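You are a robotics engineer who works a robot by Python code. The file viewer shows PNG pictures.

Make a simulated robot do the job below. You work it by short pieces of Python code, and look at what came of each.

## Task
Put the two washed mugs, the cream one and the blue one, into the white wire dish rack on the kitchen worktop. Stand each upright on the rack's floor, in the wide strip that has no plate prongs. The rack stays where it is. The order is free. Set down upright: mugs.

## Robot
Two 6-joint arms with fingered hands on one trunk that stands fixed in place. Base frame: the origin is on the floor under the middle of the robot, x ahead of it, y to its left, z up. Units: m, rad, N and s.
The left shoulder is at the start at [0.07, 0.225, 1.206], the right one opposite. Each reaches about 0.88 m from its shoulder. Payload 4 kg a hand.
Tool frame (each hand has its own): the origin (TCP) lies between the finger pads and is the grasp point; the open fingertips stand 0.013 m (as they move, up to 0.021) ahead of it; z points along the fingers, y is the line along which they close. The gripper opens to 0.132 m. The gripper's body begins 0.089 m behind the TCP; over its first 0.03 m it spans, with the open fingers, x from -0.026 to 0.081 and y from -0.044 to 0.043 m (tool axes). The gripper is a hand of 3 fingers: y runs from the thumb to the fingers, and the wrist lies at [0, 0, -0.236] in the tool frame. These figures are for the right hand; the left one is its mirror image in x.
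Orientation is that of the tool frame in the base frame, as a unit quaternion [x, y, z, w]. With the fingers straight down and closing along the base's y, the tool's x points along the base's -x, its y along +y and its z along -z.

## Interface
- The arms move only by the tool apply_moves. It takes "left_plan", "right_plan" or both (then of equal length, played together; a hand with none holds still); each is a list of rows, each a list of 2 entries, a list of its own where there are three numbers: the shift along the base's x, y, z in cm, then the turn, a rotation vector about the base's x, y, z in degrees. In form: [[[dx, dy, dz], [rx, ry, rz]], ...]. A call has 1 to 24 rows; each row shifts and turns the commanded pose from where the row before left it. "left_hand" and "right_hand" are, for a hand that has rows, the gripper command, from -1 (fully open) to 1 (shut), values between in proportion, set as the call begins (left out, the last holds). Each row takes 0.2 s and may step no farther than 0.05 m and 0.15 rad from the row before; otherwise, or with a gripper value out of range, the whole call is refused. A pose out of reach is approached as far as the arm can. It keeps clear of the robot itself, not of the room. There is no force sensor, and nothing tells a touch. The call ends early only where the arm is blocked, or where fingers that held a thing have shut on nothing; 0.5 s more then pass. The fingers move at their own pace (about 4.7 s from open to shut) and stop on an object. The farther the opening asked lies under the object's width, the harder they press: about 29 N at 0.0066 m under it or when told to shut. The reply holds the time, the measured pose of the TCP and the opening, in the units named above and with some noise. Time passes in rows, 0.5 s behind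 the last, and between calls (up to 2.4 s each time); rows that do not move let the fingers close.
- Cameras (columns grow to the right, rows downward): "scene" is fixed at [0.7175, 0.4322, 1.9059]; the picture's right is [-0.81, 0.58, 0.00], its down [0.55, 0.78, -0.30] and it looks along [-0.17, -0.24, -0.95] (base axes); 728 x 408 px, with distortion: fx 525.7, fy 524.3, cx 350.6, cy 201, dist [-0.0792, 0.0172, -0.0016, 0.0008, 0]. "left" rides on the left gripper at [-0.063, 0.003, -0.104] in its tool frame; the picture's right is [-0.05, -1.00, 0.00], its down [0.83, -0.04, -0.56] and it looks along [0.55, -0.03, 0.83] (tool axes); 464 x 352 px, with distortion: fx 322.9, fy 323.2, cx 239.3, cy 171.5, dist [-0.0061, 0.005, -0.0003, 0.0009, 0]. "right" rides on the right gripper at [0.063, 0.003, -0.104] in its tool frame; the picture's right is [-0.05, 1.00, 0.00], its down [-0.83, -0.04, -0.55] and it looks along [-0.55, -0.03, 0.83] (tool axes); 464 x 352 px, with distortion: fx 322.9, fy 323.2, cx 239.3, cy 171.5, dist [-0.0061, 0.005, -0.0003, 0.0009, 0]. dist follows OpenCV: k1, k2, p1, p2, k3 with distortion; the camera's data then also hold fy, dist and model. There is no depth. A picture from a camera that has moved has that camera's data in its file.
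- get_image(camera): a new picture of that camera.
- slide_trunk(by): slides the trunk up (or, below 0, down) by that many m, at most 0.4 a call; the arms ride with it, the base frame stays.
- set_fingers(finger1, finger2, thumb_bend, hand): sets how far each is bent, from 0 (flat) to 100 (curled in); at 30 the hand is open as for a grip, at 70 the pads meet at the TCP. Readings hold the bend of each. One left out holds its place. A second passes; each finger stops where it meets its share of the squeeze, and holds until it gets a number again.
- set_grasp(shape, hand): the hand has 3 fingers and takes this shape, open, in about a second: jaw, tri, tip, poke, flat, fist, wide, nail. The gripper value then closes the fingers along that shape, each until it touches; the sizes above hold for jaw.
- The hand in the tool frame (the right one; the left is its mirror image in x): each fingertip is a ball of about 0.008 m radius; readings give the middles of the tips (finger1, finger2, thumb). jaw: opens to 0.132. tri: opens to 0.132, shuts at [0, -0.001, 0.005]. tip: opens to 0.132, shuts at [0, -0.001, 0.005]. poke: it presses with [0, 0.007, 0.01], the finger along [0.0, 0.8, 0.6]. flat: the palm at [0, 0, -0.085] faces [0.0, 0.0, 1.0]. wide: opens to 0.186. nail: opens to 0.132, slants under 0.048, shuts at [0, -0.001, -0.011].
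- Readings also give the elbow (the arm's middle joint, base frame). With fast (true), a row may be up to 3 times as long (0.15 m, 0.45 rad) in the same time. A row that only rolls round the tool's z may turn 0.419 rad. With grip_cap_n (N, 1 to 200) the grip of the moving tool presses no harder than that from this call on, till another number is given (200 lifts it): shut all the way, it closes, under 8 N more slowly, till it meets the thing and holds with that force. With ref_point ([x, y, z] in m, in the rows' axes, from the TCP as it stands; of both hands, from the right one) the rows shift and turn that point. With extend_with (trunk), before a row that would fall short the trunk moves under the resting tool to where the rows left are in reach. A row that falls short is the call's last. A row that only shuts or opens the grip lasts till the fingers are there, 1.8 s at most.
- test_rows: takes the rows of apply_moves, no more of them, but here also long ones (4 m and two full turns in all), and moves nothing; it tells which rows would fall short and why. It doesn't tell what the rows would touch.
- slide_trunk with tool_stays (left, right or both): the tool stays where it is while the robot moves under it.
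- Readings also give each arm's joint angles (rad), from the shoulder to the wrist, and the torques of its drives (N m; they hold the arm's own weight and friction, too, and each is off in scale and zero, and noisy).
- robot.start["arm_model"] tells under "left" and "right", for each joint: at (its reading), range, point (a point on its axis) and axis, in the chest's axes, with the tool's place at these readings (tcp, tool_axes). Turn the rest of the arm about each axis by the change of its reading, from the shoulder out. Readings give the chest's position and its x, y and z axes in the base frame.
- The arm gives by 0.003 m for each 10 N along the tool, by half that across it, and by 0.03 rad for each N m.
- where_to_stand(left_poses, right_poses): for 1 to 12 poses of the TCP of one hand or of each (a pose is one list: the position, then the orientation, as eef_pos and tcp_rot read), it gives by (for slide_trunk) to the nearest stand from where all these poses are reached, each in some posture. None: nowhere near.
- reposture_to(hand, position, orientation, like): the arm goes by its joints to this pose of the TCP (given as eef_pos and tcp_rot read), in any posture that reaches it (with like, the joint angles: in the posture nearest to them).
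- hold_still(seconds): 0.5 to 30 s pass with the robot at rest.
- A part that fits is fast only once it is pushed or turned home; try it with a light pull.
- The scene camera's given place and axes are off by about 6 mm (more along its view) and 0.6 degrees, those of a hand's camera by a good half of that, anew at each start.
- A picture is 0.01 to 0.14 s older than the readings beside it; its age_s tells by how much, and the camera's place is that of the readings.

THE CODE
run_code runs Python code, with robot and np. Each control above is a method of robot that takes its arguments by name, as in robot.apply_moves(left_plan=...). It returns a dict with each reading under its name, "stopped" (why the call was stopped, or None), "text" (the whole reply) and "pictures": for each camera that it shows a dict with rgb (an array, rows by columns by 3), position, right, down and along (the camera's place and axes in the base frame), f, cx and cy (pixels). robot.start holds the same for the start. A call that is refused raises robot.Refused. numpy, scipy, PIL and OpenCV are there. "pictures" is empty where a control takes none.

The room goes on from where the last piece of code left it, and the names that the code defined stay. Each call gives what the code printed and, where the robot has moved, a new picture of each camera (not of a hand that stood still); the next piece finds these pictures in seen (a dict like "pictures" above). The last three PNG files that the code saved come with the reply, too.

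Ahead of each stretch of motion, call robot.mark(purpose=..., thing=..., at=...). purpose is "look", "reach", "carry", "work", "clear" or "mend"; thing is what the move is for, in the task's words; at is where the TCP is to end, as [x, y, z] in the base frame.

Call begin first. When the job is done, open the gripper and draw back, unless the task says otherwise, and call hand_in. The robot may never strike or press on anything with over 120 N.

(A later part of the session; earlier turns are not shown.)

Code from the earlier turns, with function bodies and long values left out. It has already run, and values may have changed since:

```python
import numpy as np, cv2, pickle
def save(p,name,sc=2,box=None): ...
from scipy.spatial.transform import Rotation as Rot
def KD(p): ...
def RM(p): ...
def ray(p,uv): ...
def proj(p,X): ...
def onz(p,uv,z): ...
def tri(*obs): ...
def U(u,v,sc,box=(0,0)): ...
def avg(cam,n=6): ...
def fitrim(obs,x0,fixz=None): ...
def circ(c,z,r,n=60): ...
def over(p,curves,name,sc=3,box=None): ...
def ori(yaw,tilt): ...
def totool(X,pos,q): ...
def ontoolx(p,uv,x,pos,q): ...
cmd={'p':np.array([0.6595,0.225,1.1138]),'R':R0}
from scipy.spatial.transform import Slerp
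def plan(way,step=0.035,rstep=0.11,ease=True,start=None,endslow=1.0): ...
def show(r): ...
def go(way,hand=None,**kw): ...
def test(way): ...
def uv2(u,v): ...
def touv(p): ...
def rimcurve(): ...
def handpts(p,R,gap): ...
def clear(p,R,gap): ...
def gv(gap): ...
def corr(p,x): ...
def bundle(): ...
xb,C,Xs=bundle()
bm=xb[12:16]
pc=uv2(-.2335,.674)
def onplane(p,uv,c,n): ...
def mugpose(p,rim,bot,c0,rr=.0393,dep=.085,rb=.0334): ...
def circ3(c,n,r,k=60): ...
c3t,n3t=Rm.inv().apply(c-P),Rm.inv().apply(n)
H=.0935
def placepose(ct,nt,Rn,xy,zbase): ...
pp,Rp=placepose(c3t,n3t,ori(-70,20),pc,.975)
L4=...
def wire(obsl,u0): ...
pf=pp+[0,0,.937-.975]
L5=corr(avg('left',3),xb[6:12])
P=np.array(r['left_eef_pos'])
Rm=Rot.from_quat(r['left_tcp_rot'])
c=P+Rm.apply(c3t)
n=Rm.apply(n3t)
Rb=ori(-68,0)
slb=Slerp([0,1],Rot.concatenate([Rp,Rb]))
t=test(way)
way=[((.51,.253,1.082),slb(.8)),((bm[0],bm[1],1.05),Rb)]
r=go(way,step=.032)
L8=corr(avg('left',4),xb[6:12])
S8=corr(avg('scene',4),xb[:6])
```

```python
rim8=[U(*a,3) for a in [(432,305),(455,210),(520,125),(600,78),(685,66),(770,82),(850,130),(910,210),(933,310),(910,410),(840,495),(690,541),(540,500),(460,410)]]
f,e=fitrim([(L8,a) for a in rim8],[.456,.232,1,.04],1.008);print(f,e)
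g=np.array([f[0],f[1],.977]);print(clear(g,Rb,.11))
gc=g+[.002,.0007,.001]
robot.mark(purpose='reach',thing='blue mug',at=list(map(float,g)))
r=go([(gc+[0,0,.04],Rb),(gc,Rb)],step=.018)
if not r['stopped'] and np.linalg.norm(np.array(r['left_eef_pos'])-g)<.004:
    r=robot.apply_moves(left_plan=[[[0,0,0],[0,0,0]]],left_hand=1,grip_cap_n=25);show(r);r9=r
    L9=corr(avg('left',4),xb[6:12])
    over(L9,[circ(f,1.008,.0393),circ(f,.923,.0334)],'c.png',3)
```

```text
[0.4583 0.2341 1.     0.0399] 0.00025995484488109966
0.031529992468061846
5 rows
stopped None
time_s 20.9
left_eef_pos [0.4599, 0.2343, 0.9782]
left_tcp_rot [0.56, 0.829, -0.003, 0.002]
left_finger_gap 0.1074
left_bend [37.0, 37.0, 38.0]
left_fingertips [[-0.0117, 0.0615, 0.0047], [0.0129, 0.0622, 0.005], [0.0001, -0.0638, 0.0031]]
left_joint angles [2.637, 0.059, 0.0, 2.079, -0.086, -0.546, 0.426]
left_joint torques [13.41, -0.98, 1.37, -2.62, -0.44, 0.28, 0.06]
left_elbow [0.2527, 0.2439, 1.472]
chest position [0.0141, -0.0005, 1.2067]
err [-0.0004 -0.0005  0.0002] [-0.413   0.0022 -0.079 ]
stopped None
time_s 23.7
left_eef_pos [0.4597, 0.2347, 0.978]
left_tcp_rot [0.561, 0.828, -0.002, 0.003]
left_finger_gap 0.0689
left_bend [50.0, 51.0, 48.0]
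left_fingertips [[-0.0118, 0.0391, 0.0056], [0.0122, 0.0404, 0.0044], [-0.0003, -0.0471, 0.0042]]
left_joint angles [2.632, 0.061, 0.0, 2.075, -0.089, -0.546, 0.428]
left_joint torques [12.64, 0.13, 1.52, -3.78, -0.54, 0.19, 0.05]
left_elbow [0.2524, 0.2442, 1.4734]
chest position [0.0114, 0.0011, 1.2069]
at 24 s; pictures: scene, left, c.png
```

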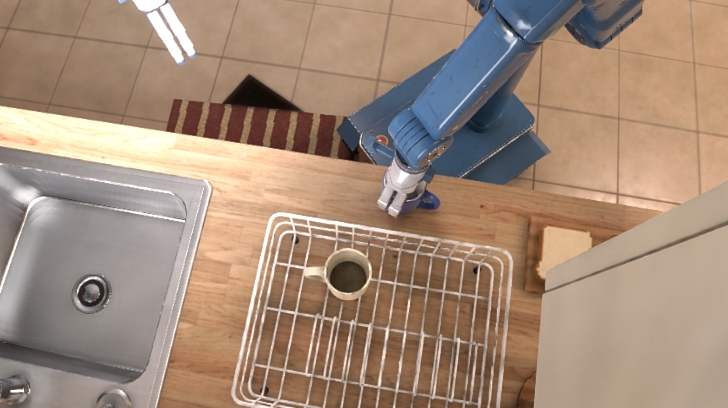

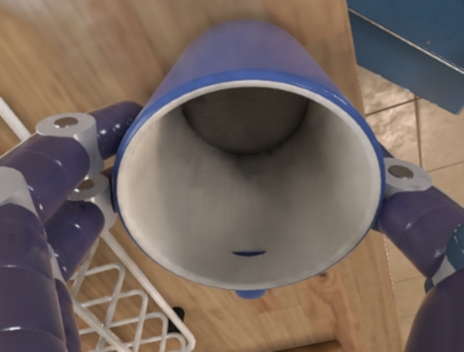

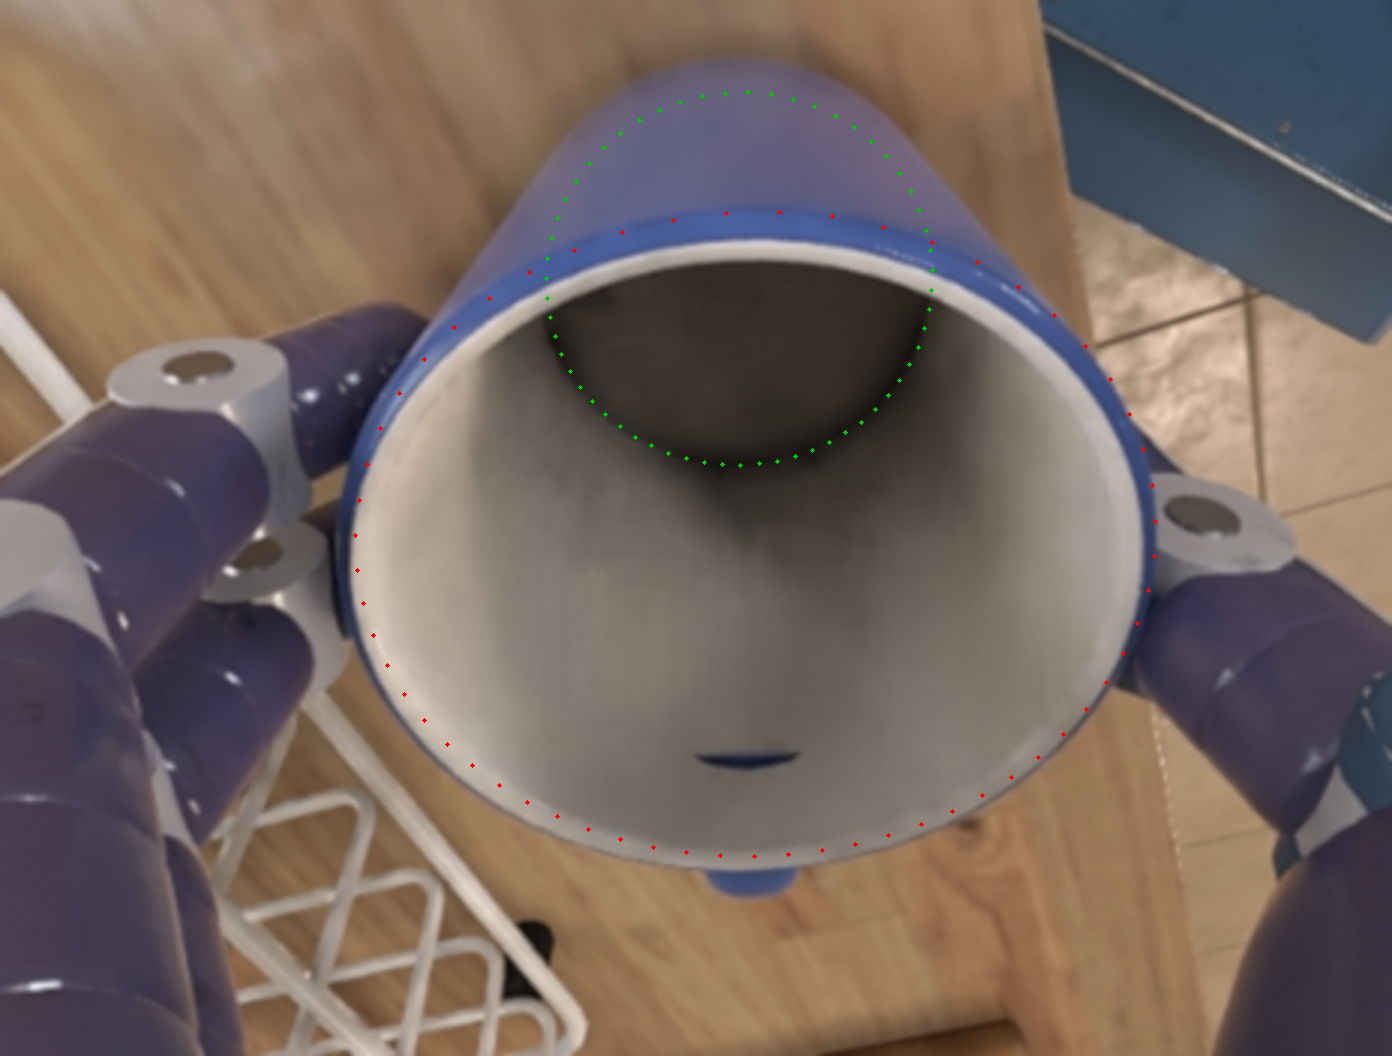

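```python
pb=uv2(-.1140,.673)
way=[((gc[0],gc[1],1.05),Rb),((gc[0]+.012,gc[1]+.018,1.125),Rb)]
t=test(way+[((*uv2(-.135,.65),1.125),Rb),((*pb,1.07),Rb),((*pb,1.0),Rb)]);print(t)
if t.startswith('every'):
    robot.mark(purpose='carry',thing='blue mug',at=[float(pb[0]),float(pb[1]),1.002])
    r=go(way,step=.022);r10=r
    L10=corr(avg('left',3),xb[6:12]);S10=corr(avg('scene',3),xb[:6])
    save(np.hstack([L9['rgb'],L10['rgb']]),'a.png',2);save(L10,'c.png',3)
    over(S10,[circ(r['left_eef_pos'],1.125+.236,.06),circ(uv2(-.135,.65),1.125+.236,.06),circ(pb,1.085+.236,.06)],'b.png',2)
```

```text
every row is in reach
left fingertips at the last pose, as now bent (base frame): [[0.597, 0.399, 0.995], [0.588, 0.422, 0.995], [0.512, 0.378, 0.996]]
8 rows
stopped None
time_s 25.9
left_eef_pos [0.4701, 0.255, 1.1245]
left_tcp_rot [0.561, 0.828, -0.002, 0.004]
left_finger_gap 0.0689
left_bend [50.0, 51.0, 48.0]
left_fingertips [[-0.0118, 0.0391, 0.0056], [0.0122, 0.0404, 0.0044], [-0.0003, -0.0471, 0.0042]]
left_joint angles [2.911, 0.126, 0.0, 1.909, -0.138, -0.991, 0.426]
left_joint torques [11.21, -1.47, 1.06, -5.67, -0.39, 0.12, 0.01]
left_elbow [0.1738, 0.2627, 1.5115]
chest position [0.0113, 0.0013, 1.2069]
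err [-0.0022  0.0022 -0.0005] [-0.4462 -0.2518 -0.2381]
at 26 s; pictures: scene, left, a.png, c.png, b.png
```

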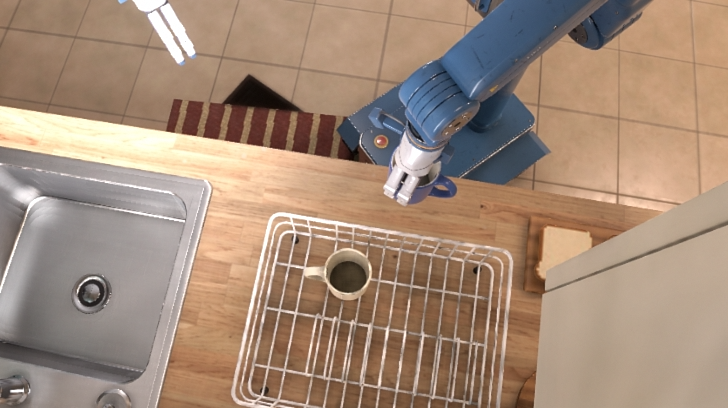

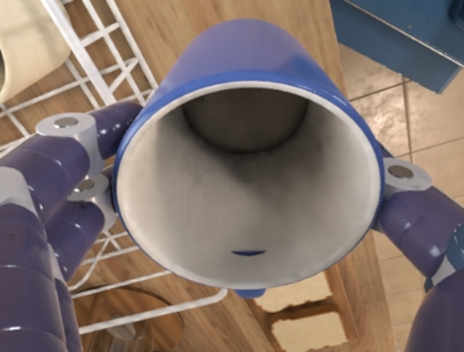

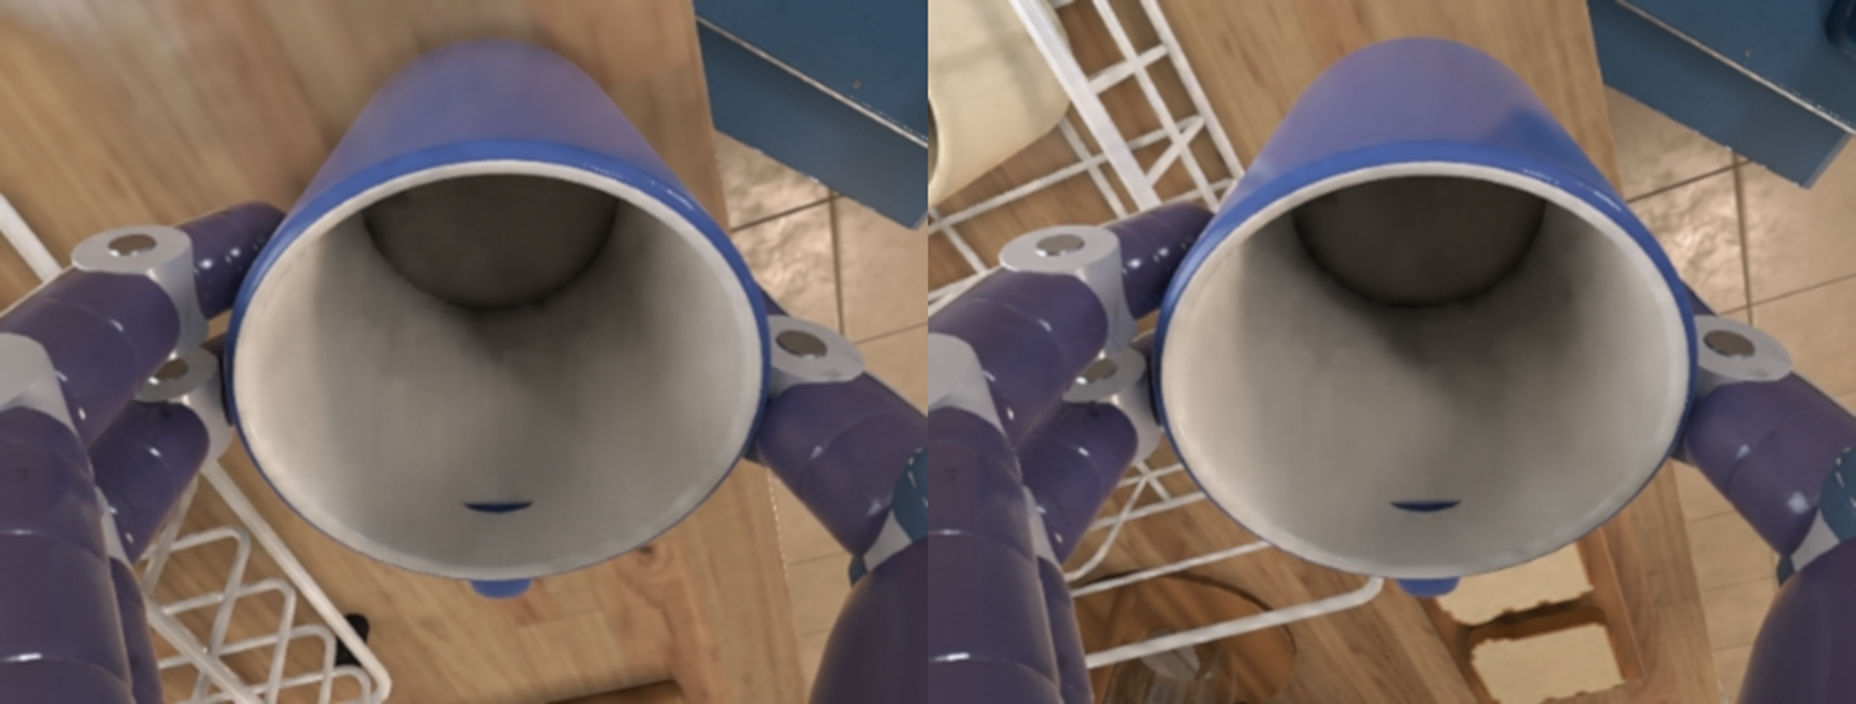

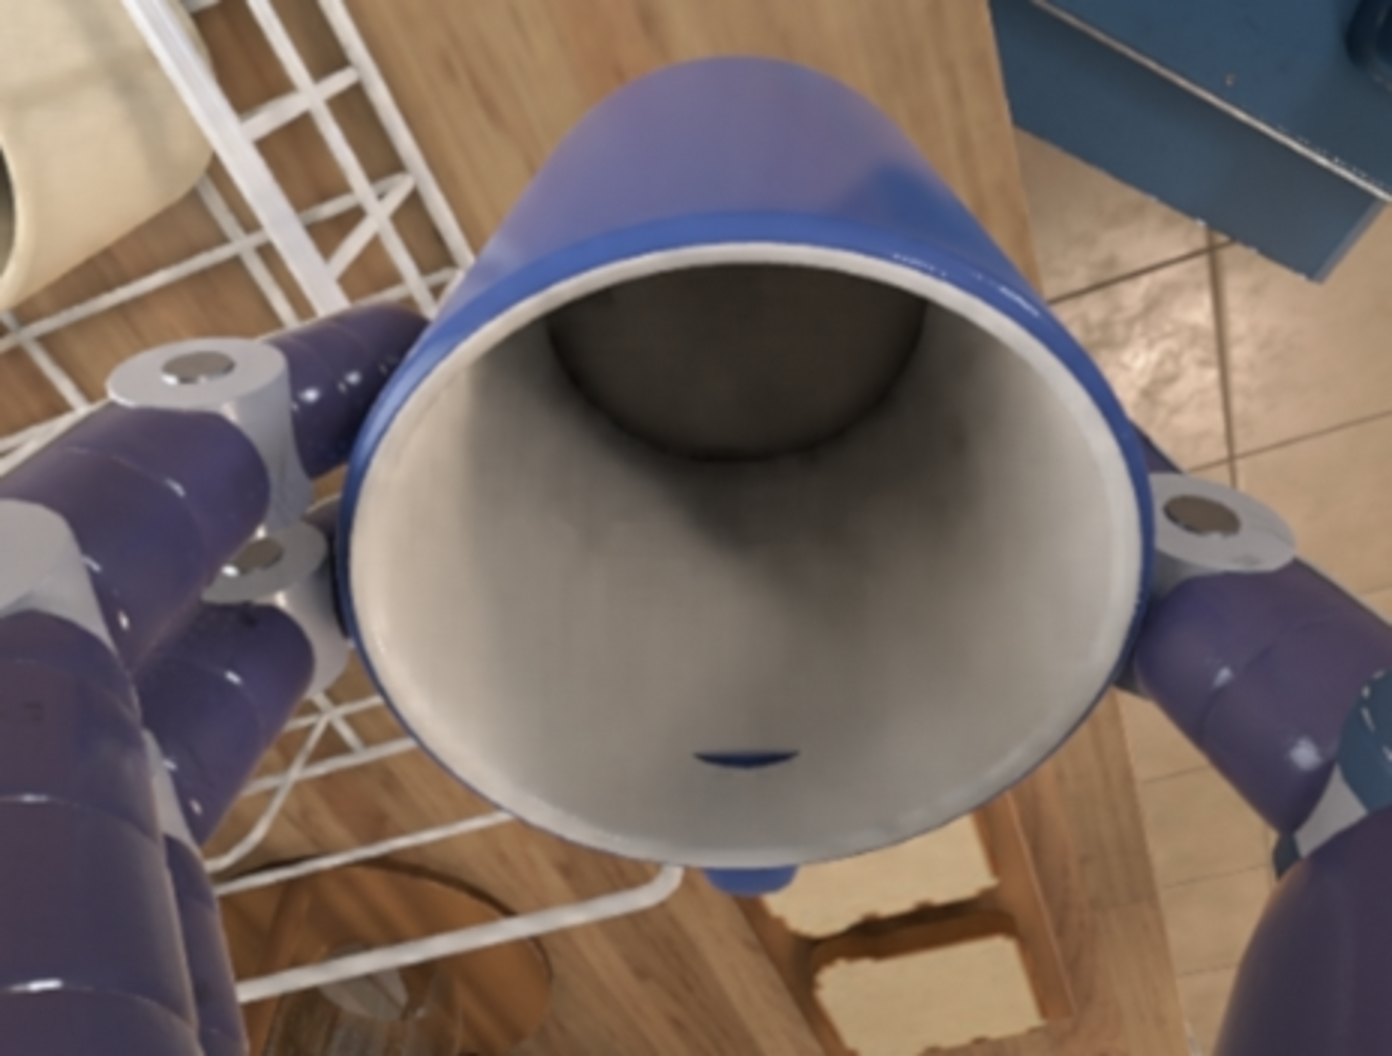

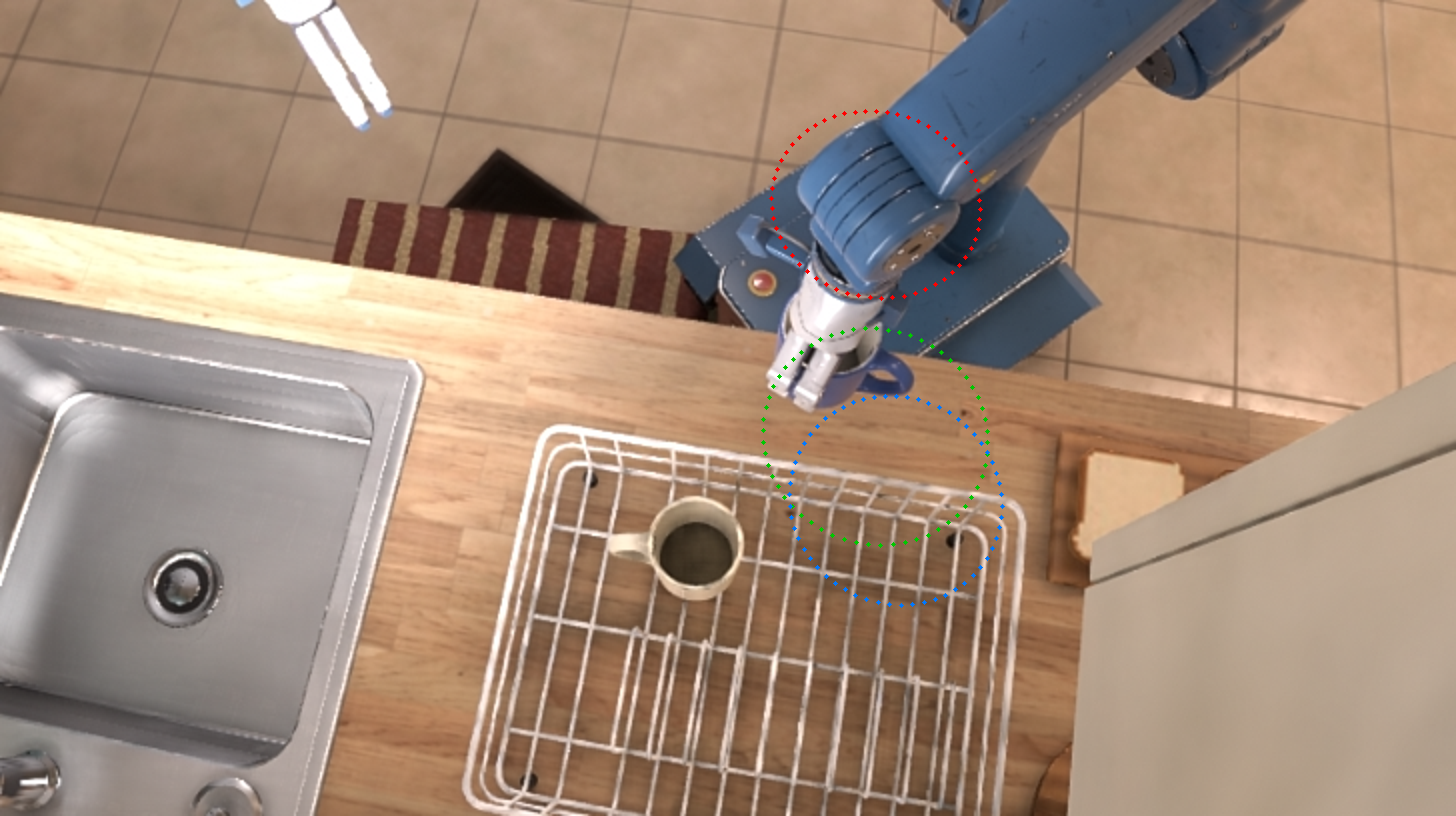

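```python
tb=pb+[.001,.0004]
way=[((*uv2(-.128,.645),1.125),Rb),((*tb,1.085),Rb),((*tb,1.03),Rb)]
r=go(way,step=.025);r11=r
L11=corr(avg('left',3),xb[6:12]);S11=corr(avg('scene',3),xb[:6])
P=np.array(r['left_eef_pos']);print(touv(P))
save(np.hstack([L10['rgb'],L11['rgb']]),'a.png',2)
over(L11,[circ(pb,.939,.0393),circ(pb,P[2]+.03,.0393),np.array([Xs[k] for k in Xs])],'c.png',3)
over(S11,[circ(pb,.939,.0393),circ(pb,P[2]+.03,.0393)],'b.png',6,(290,200,490,350))
```

```text
12 rows
stopped None
time_s 28.8
left_eef_pos [0.5576, 0.3951, 1.0289]
left_tcp_rot [0.561, 0.828, -0.003, 0.002]
left_finger_gap 0.0689
left_bend [50.0, 51.0, 48.0]
left_fingertips [[-0.0118, 0.0391, 0.0056], [0.0122, 0.0404, 0.0044], [-0.0003, -0.0471, 0.0042]]
left_joint angles [2.524, 0.482, 0.0, 1.517, -0.456, -0.986, 0.346]
left_joint torques [16.37, -6.44, 1.69, -4.55, -0.54, 0.14, 0.07]
left_elbow [0.2613, 0.3738, 1.423]
chest position [0.0168, -0.0005, 1.206]
err [ 0.0001 -0.0006 -0.0011] [-0.4131  0.0022 -0.2381]
[-0.1149  0.6737]
at 29 s; pictures: scene, left, a.png, c.png, b.png
```

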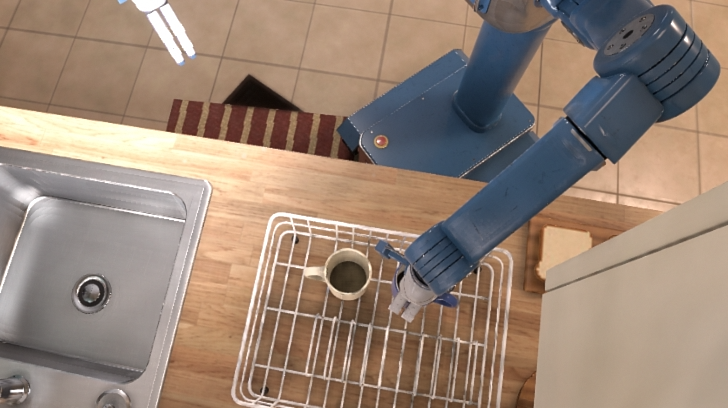

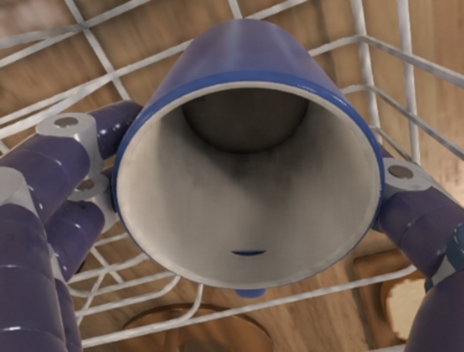

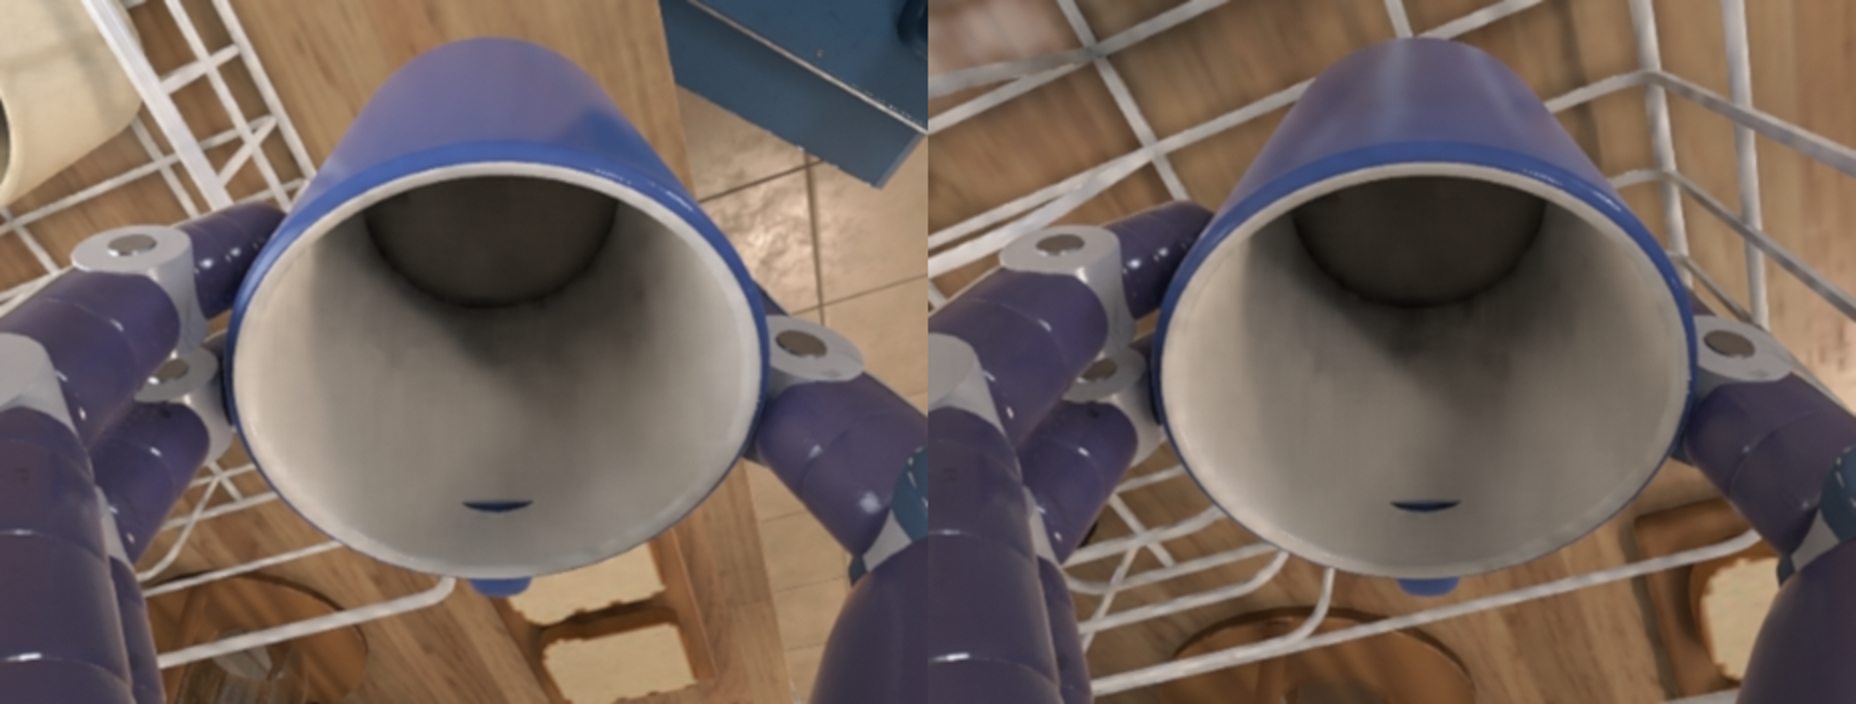

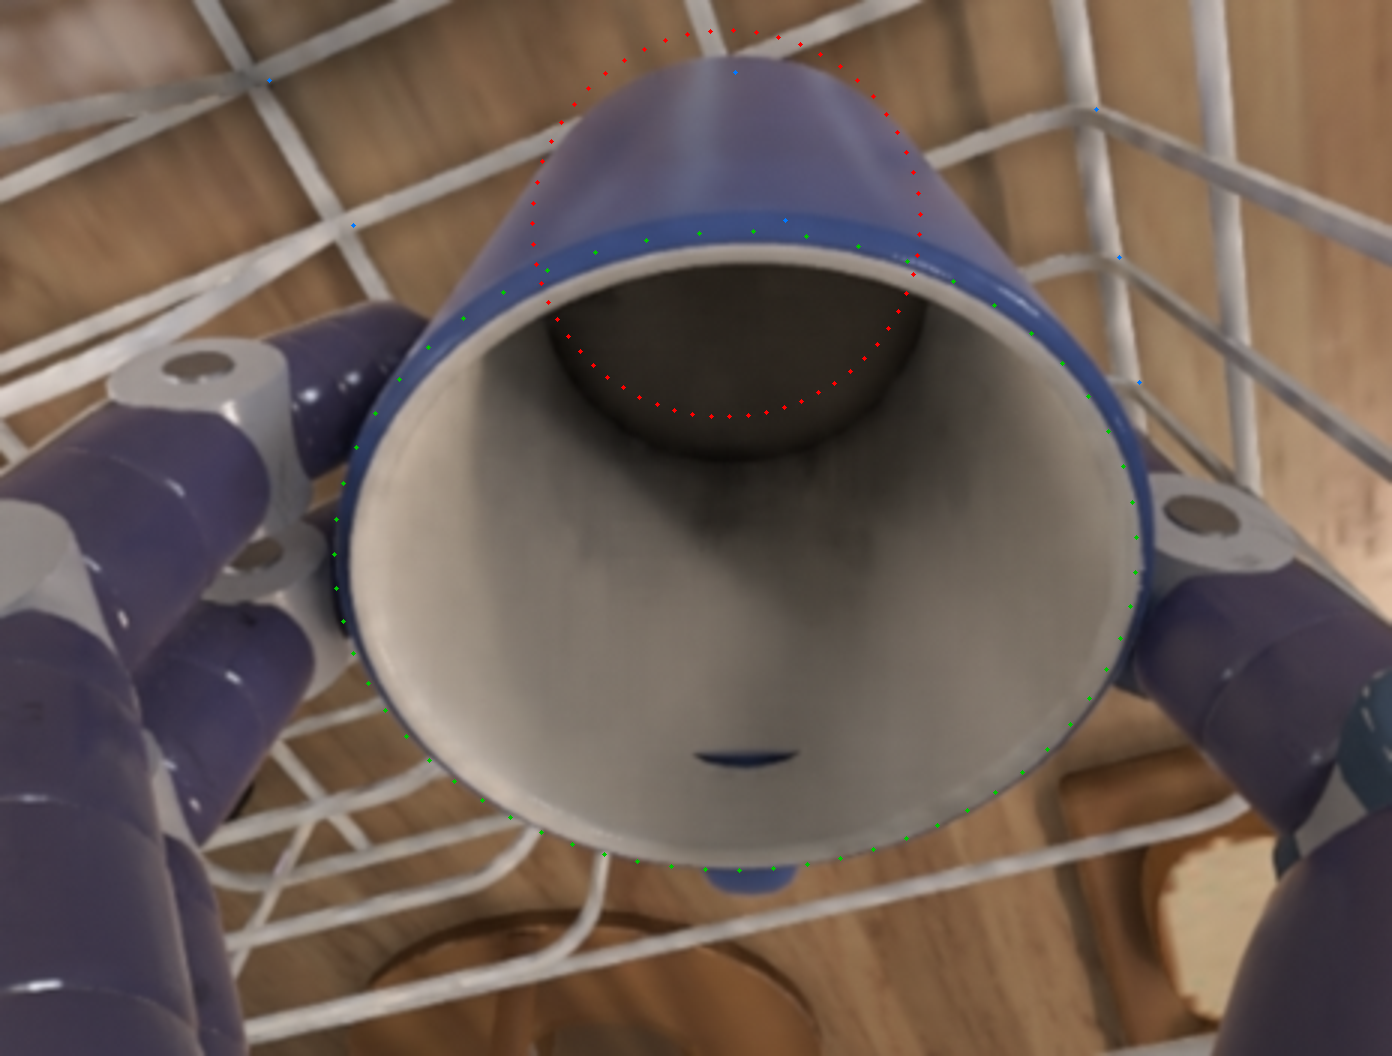

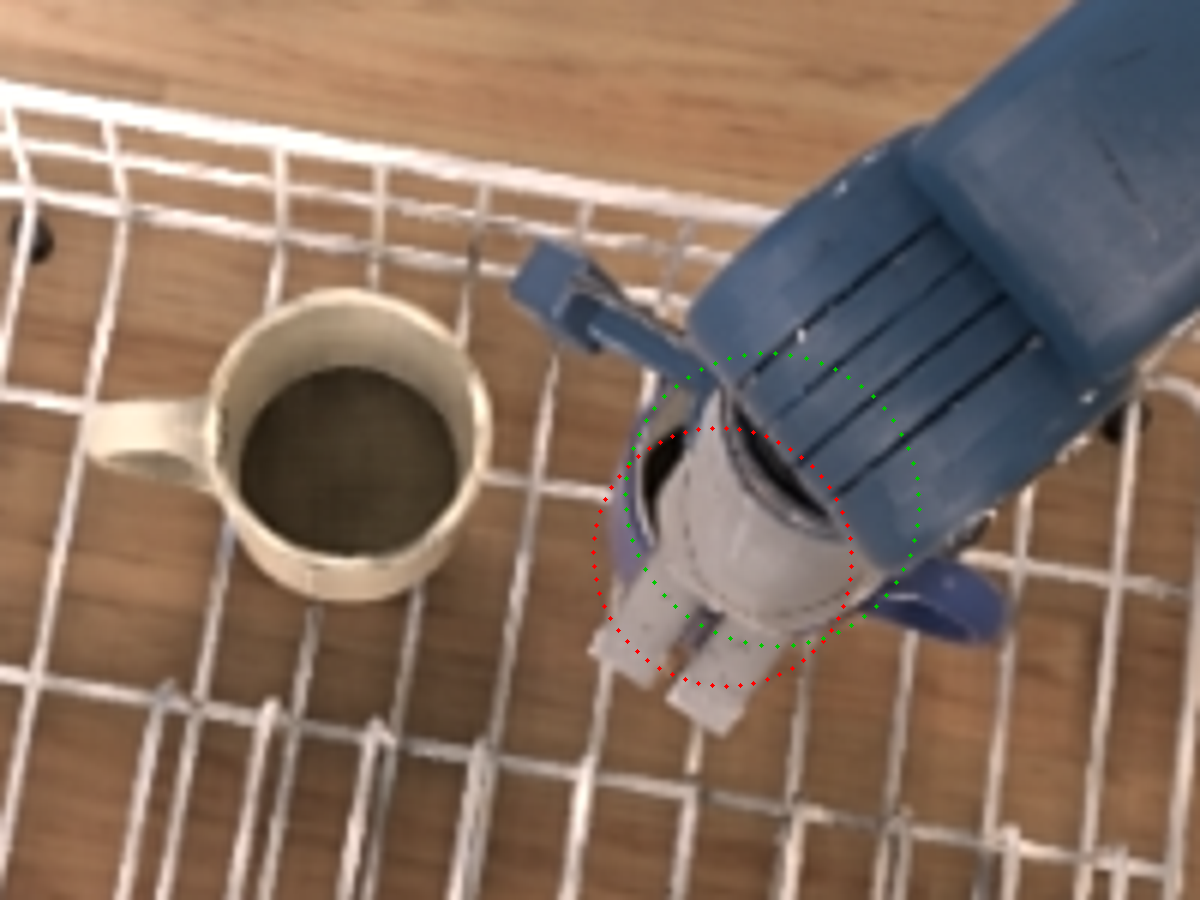

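```python
tf=tb+uv2(.0015,0)
r=go([((*tf,1.0005),Rb)],step=.007);r12=r
L12=corr(avg('left',3),xb[6:12])
save(np.hstack([L11['rgb'],L12['rgb']]),'a.png',2)
```

```text
5 rows
stopped None
time_s 30.2
left_eef_pos [0.5558, 0.3966, 1.0011]
left_tcp_rot [0.561, 0.828, 0.0, 0.005]
left_finger_gap 0.0686
left_bend [50.0, 51.0, 48.0]
left_fingertips [[-0.0118, 0.0391, 0.0056], [0.0122, 0.0404, 0.0044], [-0.0003, -0.0471, 0.0042]]
left_joint angles [2.477, 0.496, 0.0, 1.536, -0.475, -0.92, 0.354]
left_joint torques [13.24, -5.7, 1.04, -3.01, -0.38, -0.63, 0.11]
left_elbow [0.2697, 0.3773, 1.4121]
chest position [0.0137, -0.0003, 1.2059]
err [-0.0006 -0.0001  0.0006] [-0.3203 -0.4749 -0.2381]
at 30 s; pictures: scene, left, a.png
```

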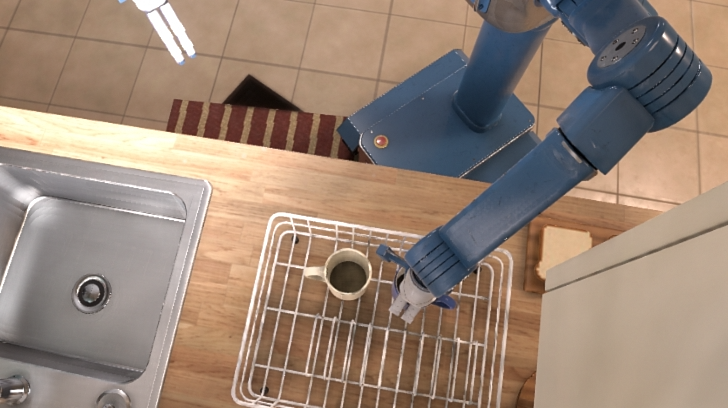

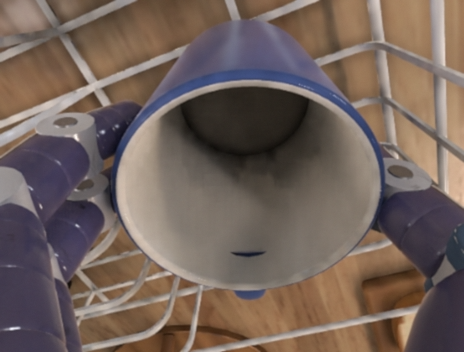

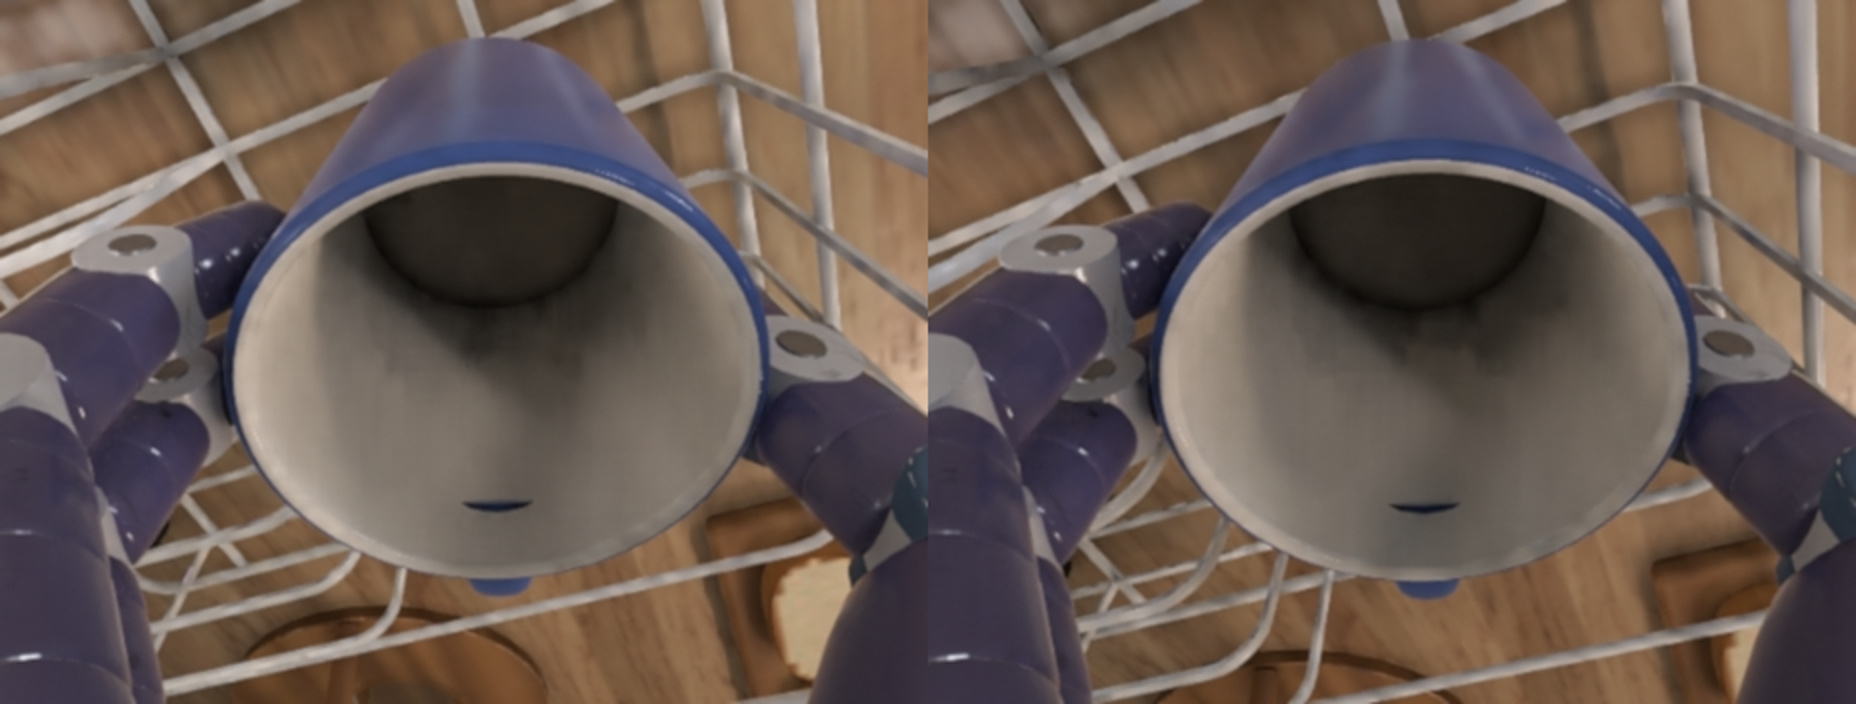

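```python
end=(.47,.25,1.15)
print(clear(cmd['p'],Rb,.106),test([((*tf,1.07),Rb),(end,Rb)]))
robot.mark(purpose='clear',thing='blue mug',at=list(end))
r=robot.apply_moves(left_plan=[[[0,0,0],[0,0,0]]],left_hand=gv(.104));show(r)
if r['left_finger_gap']>.095:
    r=go([((*tf,1.07),Rb)],step=.022)
    L13=corr(avg('left',3),xb[6:12])
    if not r['stopped']:
        r=go([((tf[0]-.012,tf[1]-.03,1.108),Rb),(end,Rb)],hand=-1,step=.032)
    S14=corr(avg('scene',4),xb[:6])
    over(L13,[circ(pb,.939+H,.0393),circ(pb,.939+H-.085,.0334)],'c.png',2)
    over(S14,[circ(pb,.939+H,.0393),circ(pc,.939+H,.0393),np.array([Xs[k] for k in Xs])],'b.png',4,(180,130,540,408))
```

```text
0.018991809987005746 every row is in reach
left fingertips at the last pose, as now bent (base frame): [[0.51, 0.254, 1.145], [0.502, 0.276, 1.145], [0.425, 0.233, 1.146]]
stopped None
time_s 31.6
left_eef_pos [0.5554, 0.3974, 1.0]
left_tcp_rot [0.561, 0.828, -0.002, 0.004]
left_finger_gap 0.1031
left_bend [38.0, 38.0, 40.0]
left_fingertips [[-0.0119, 0.0601, 0.0049], [0.0118, 0.0599, 0.0064], [0.0, -0.0607, 0.0036]]
left_joint angles [2.473, 0.496, 0.0, 1.534, -0.473, -0.92, 0.353]
left_joint torques [14.21, -6.29, 1.65, -4.07, -0.36, 0.06, 0.01]
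left_elbow [0.2657, 0.3792, 1.4125]
chest position [0.0139, 0.0001, 1.2058]
4 rows
stopped None
time_s 32.9
left_eef_pos [0.5549, 0.3972, 1.0698]
left_tcp_rot [0.561, 0.828, -0.002, 0.003]
left_finger_gap 0.1032
left_bend [38.0, 38.0, 40.0]
left_fingertips [[-0.0119, 0.0601, 0.0049], [0.0118, 0.0599, 0.0064], [0.0, -0.0607, 0.0036]]
left_joint angles [2.578, 0.469, 0.0, 1.473, -0.436, -1.082, 0.328]
left_joint torques [14.37, -7.21, 1.29, -5.06, -0.34, 0.12, 0.07]
left_elbow [0.2495, 0.3732, 1.4319]
chest position [0.0137, 0.0002, 1.2056]
err [-0.0015  0.0005 -0.0002] [-0.3822 -0.1568 -0.2381]
7 rows
stopped None
time_s 35.5
left_eef_pos [0.4712, 0.2491, 1.1489]
left_tcp_rot [0.559, 0.829, -0.003, 0.001]
left_finger_gap 0.1311
left_bend [30.0, 30.0, 31.0]
left_fingertips [[-0.0119, 0.074, 0.0047], [0.0122, 0.0737, 0.0068], [-0.0001, -0.0748, 0.0041]]
left_joint angles [2.944, 0.099, 0.0, 1.871, -0.105, -1.063, 0.412]
left_joint torques [11.39, -2.24, 1.89, -5.01, -0.39, 0.31, -0.05]
left_elbow [0.1601, 0.2574, 1.5154]
chest position [0.0135, 0.0007, 1.206]
err [ 0.0012 -0.0009 -0.0011] [-0.3491  0.0972  0.0159]
at 36 s; pictures: scene, left, c.png, b.png
```

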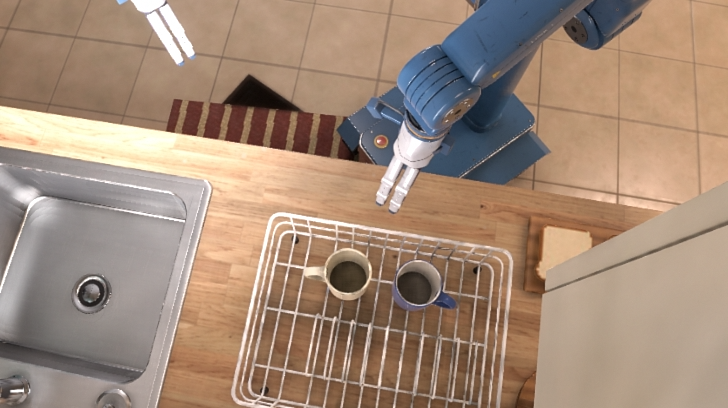

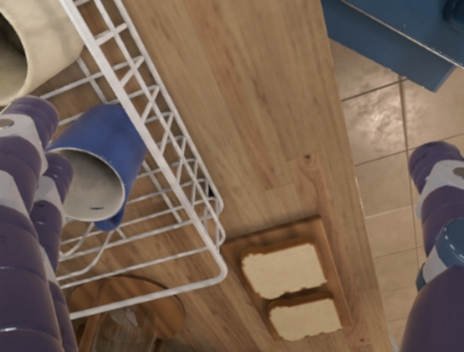

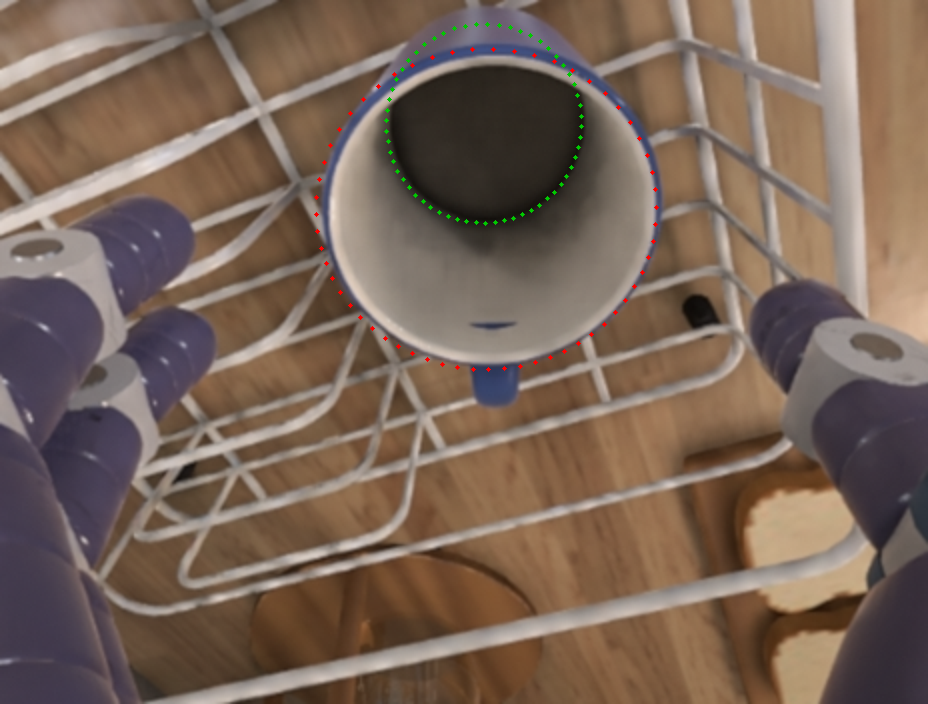

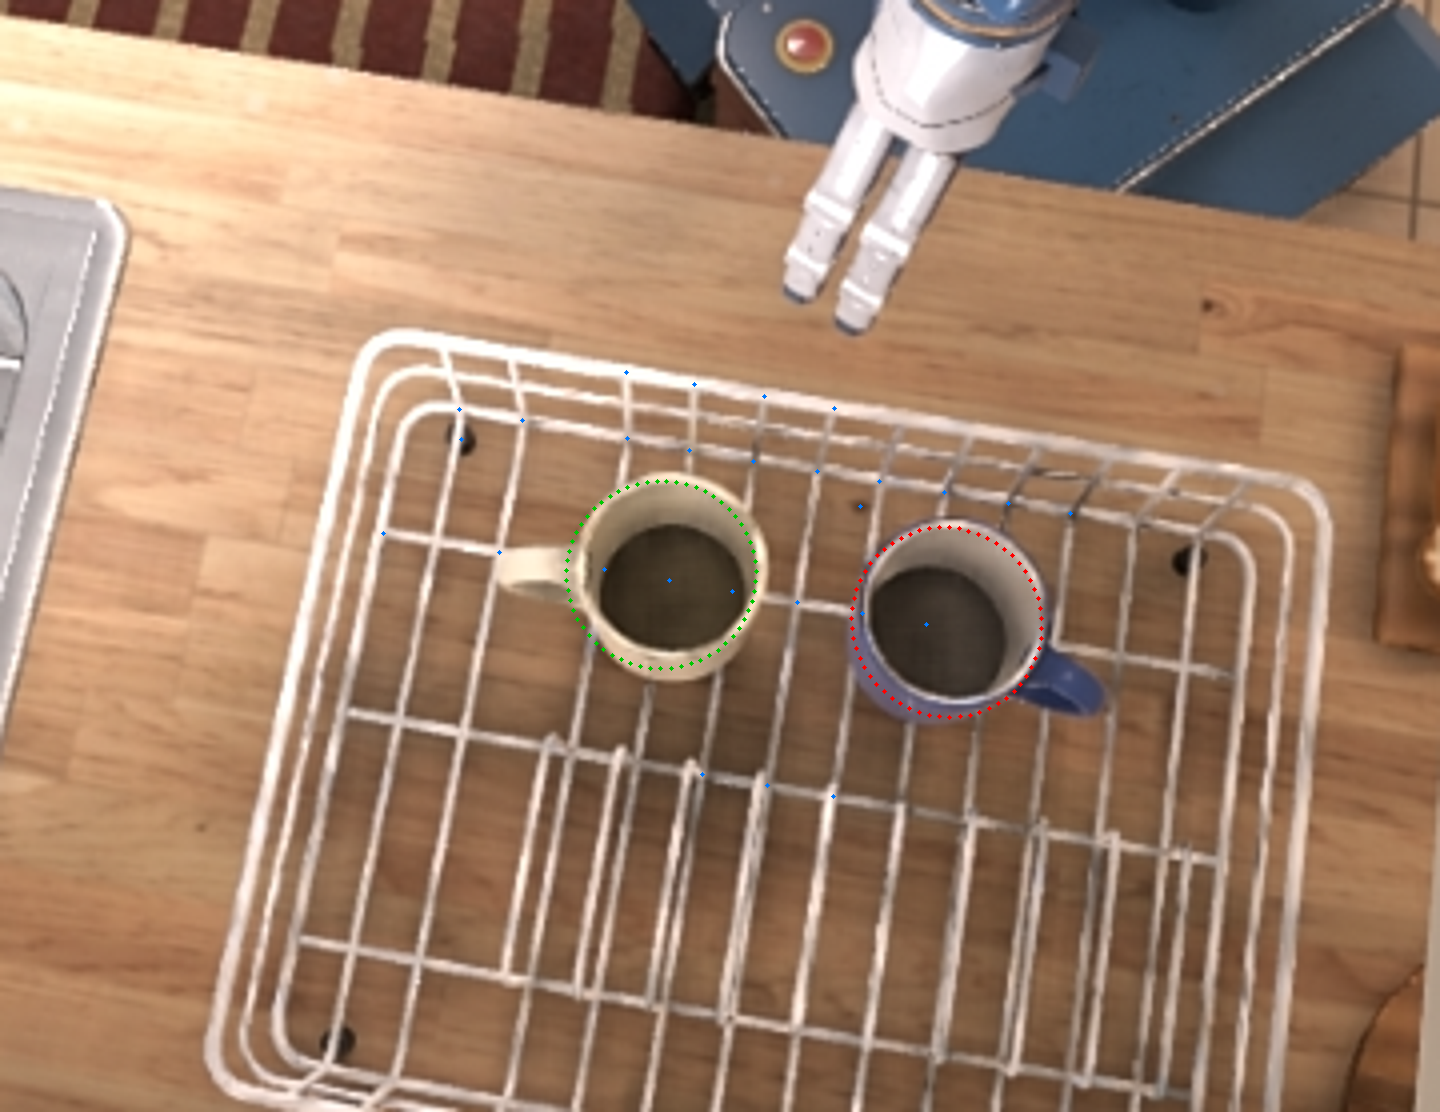

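Request:
hand_in()

```text
Handed in.
```

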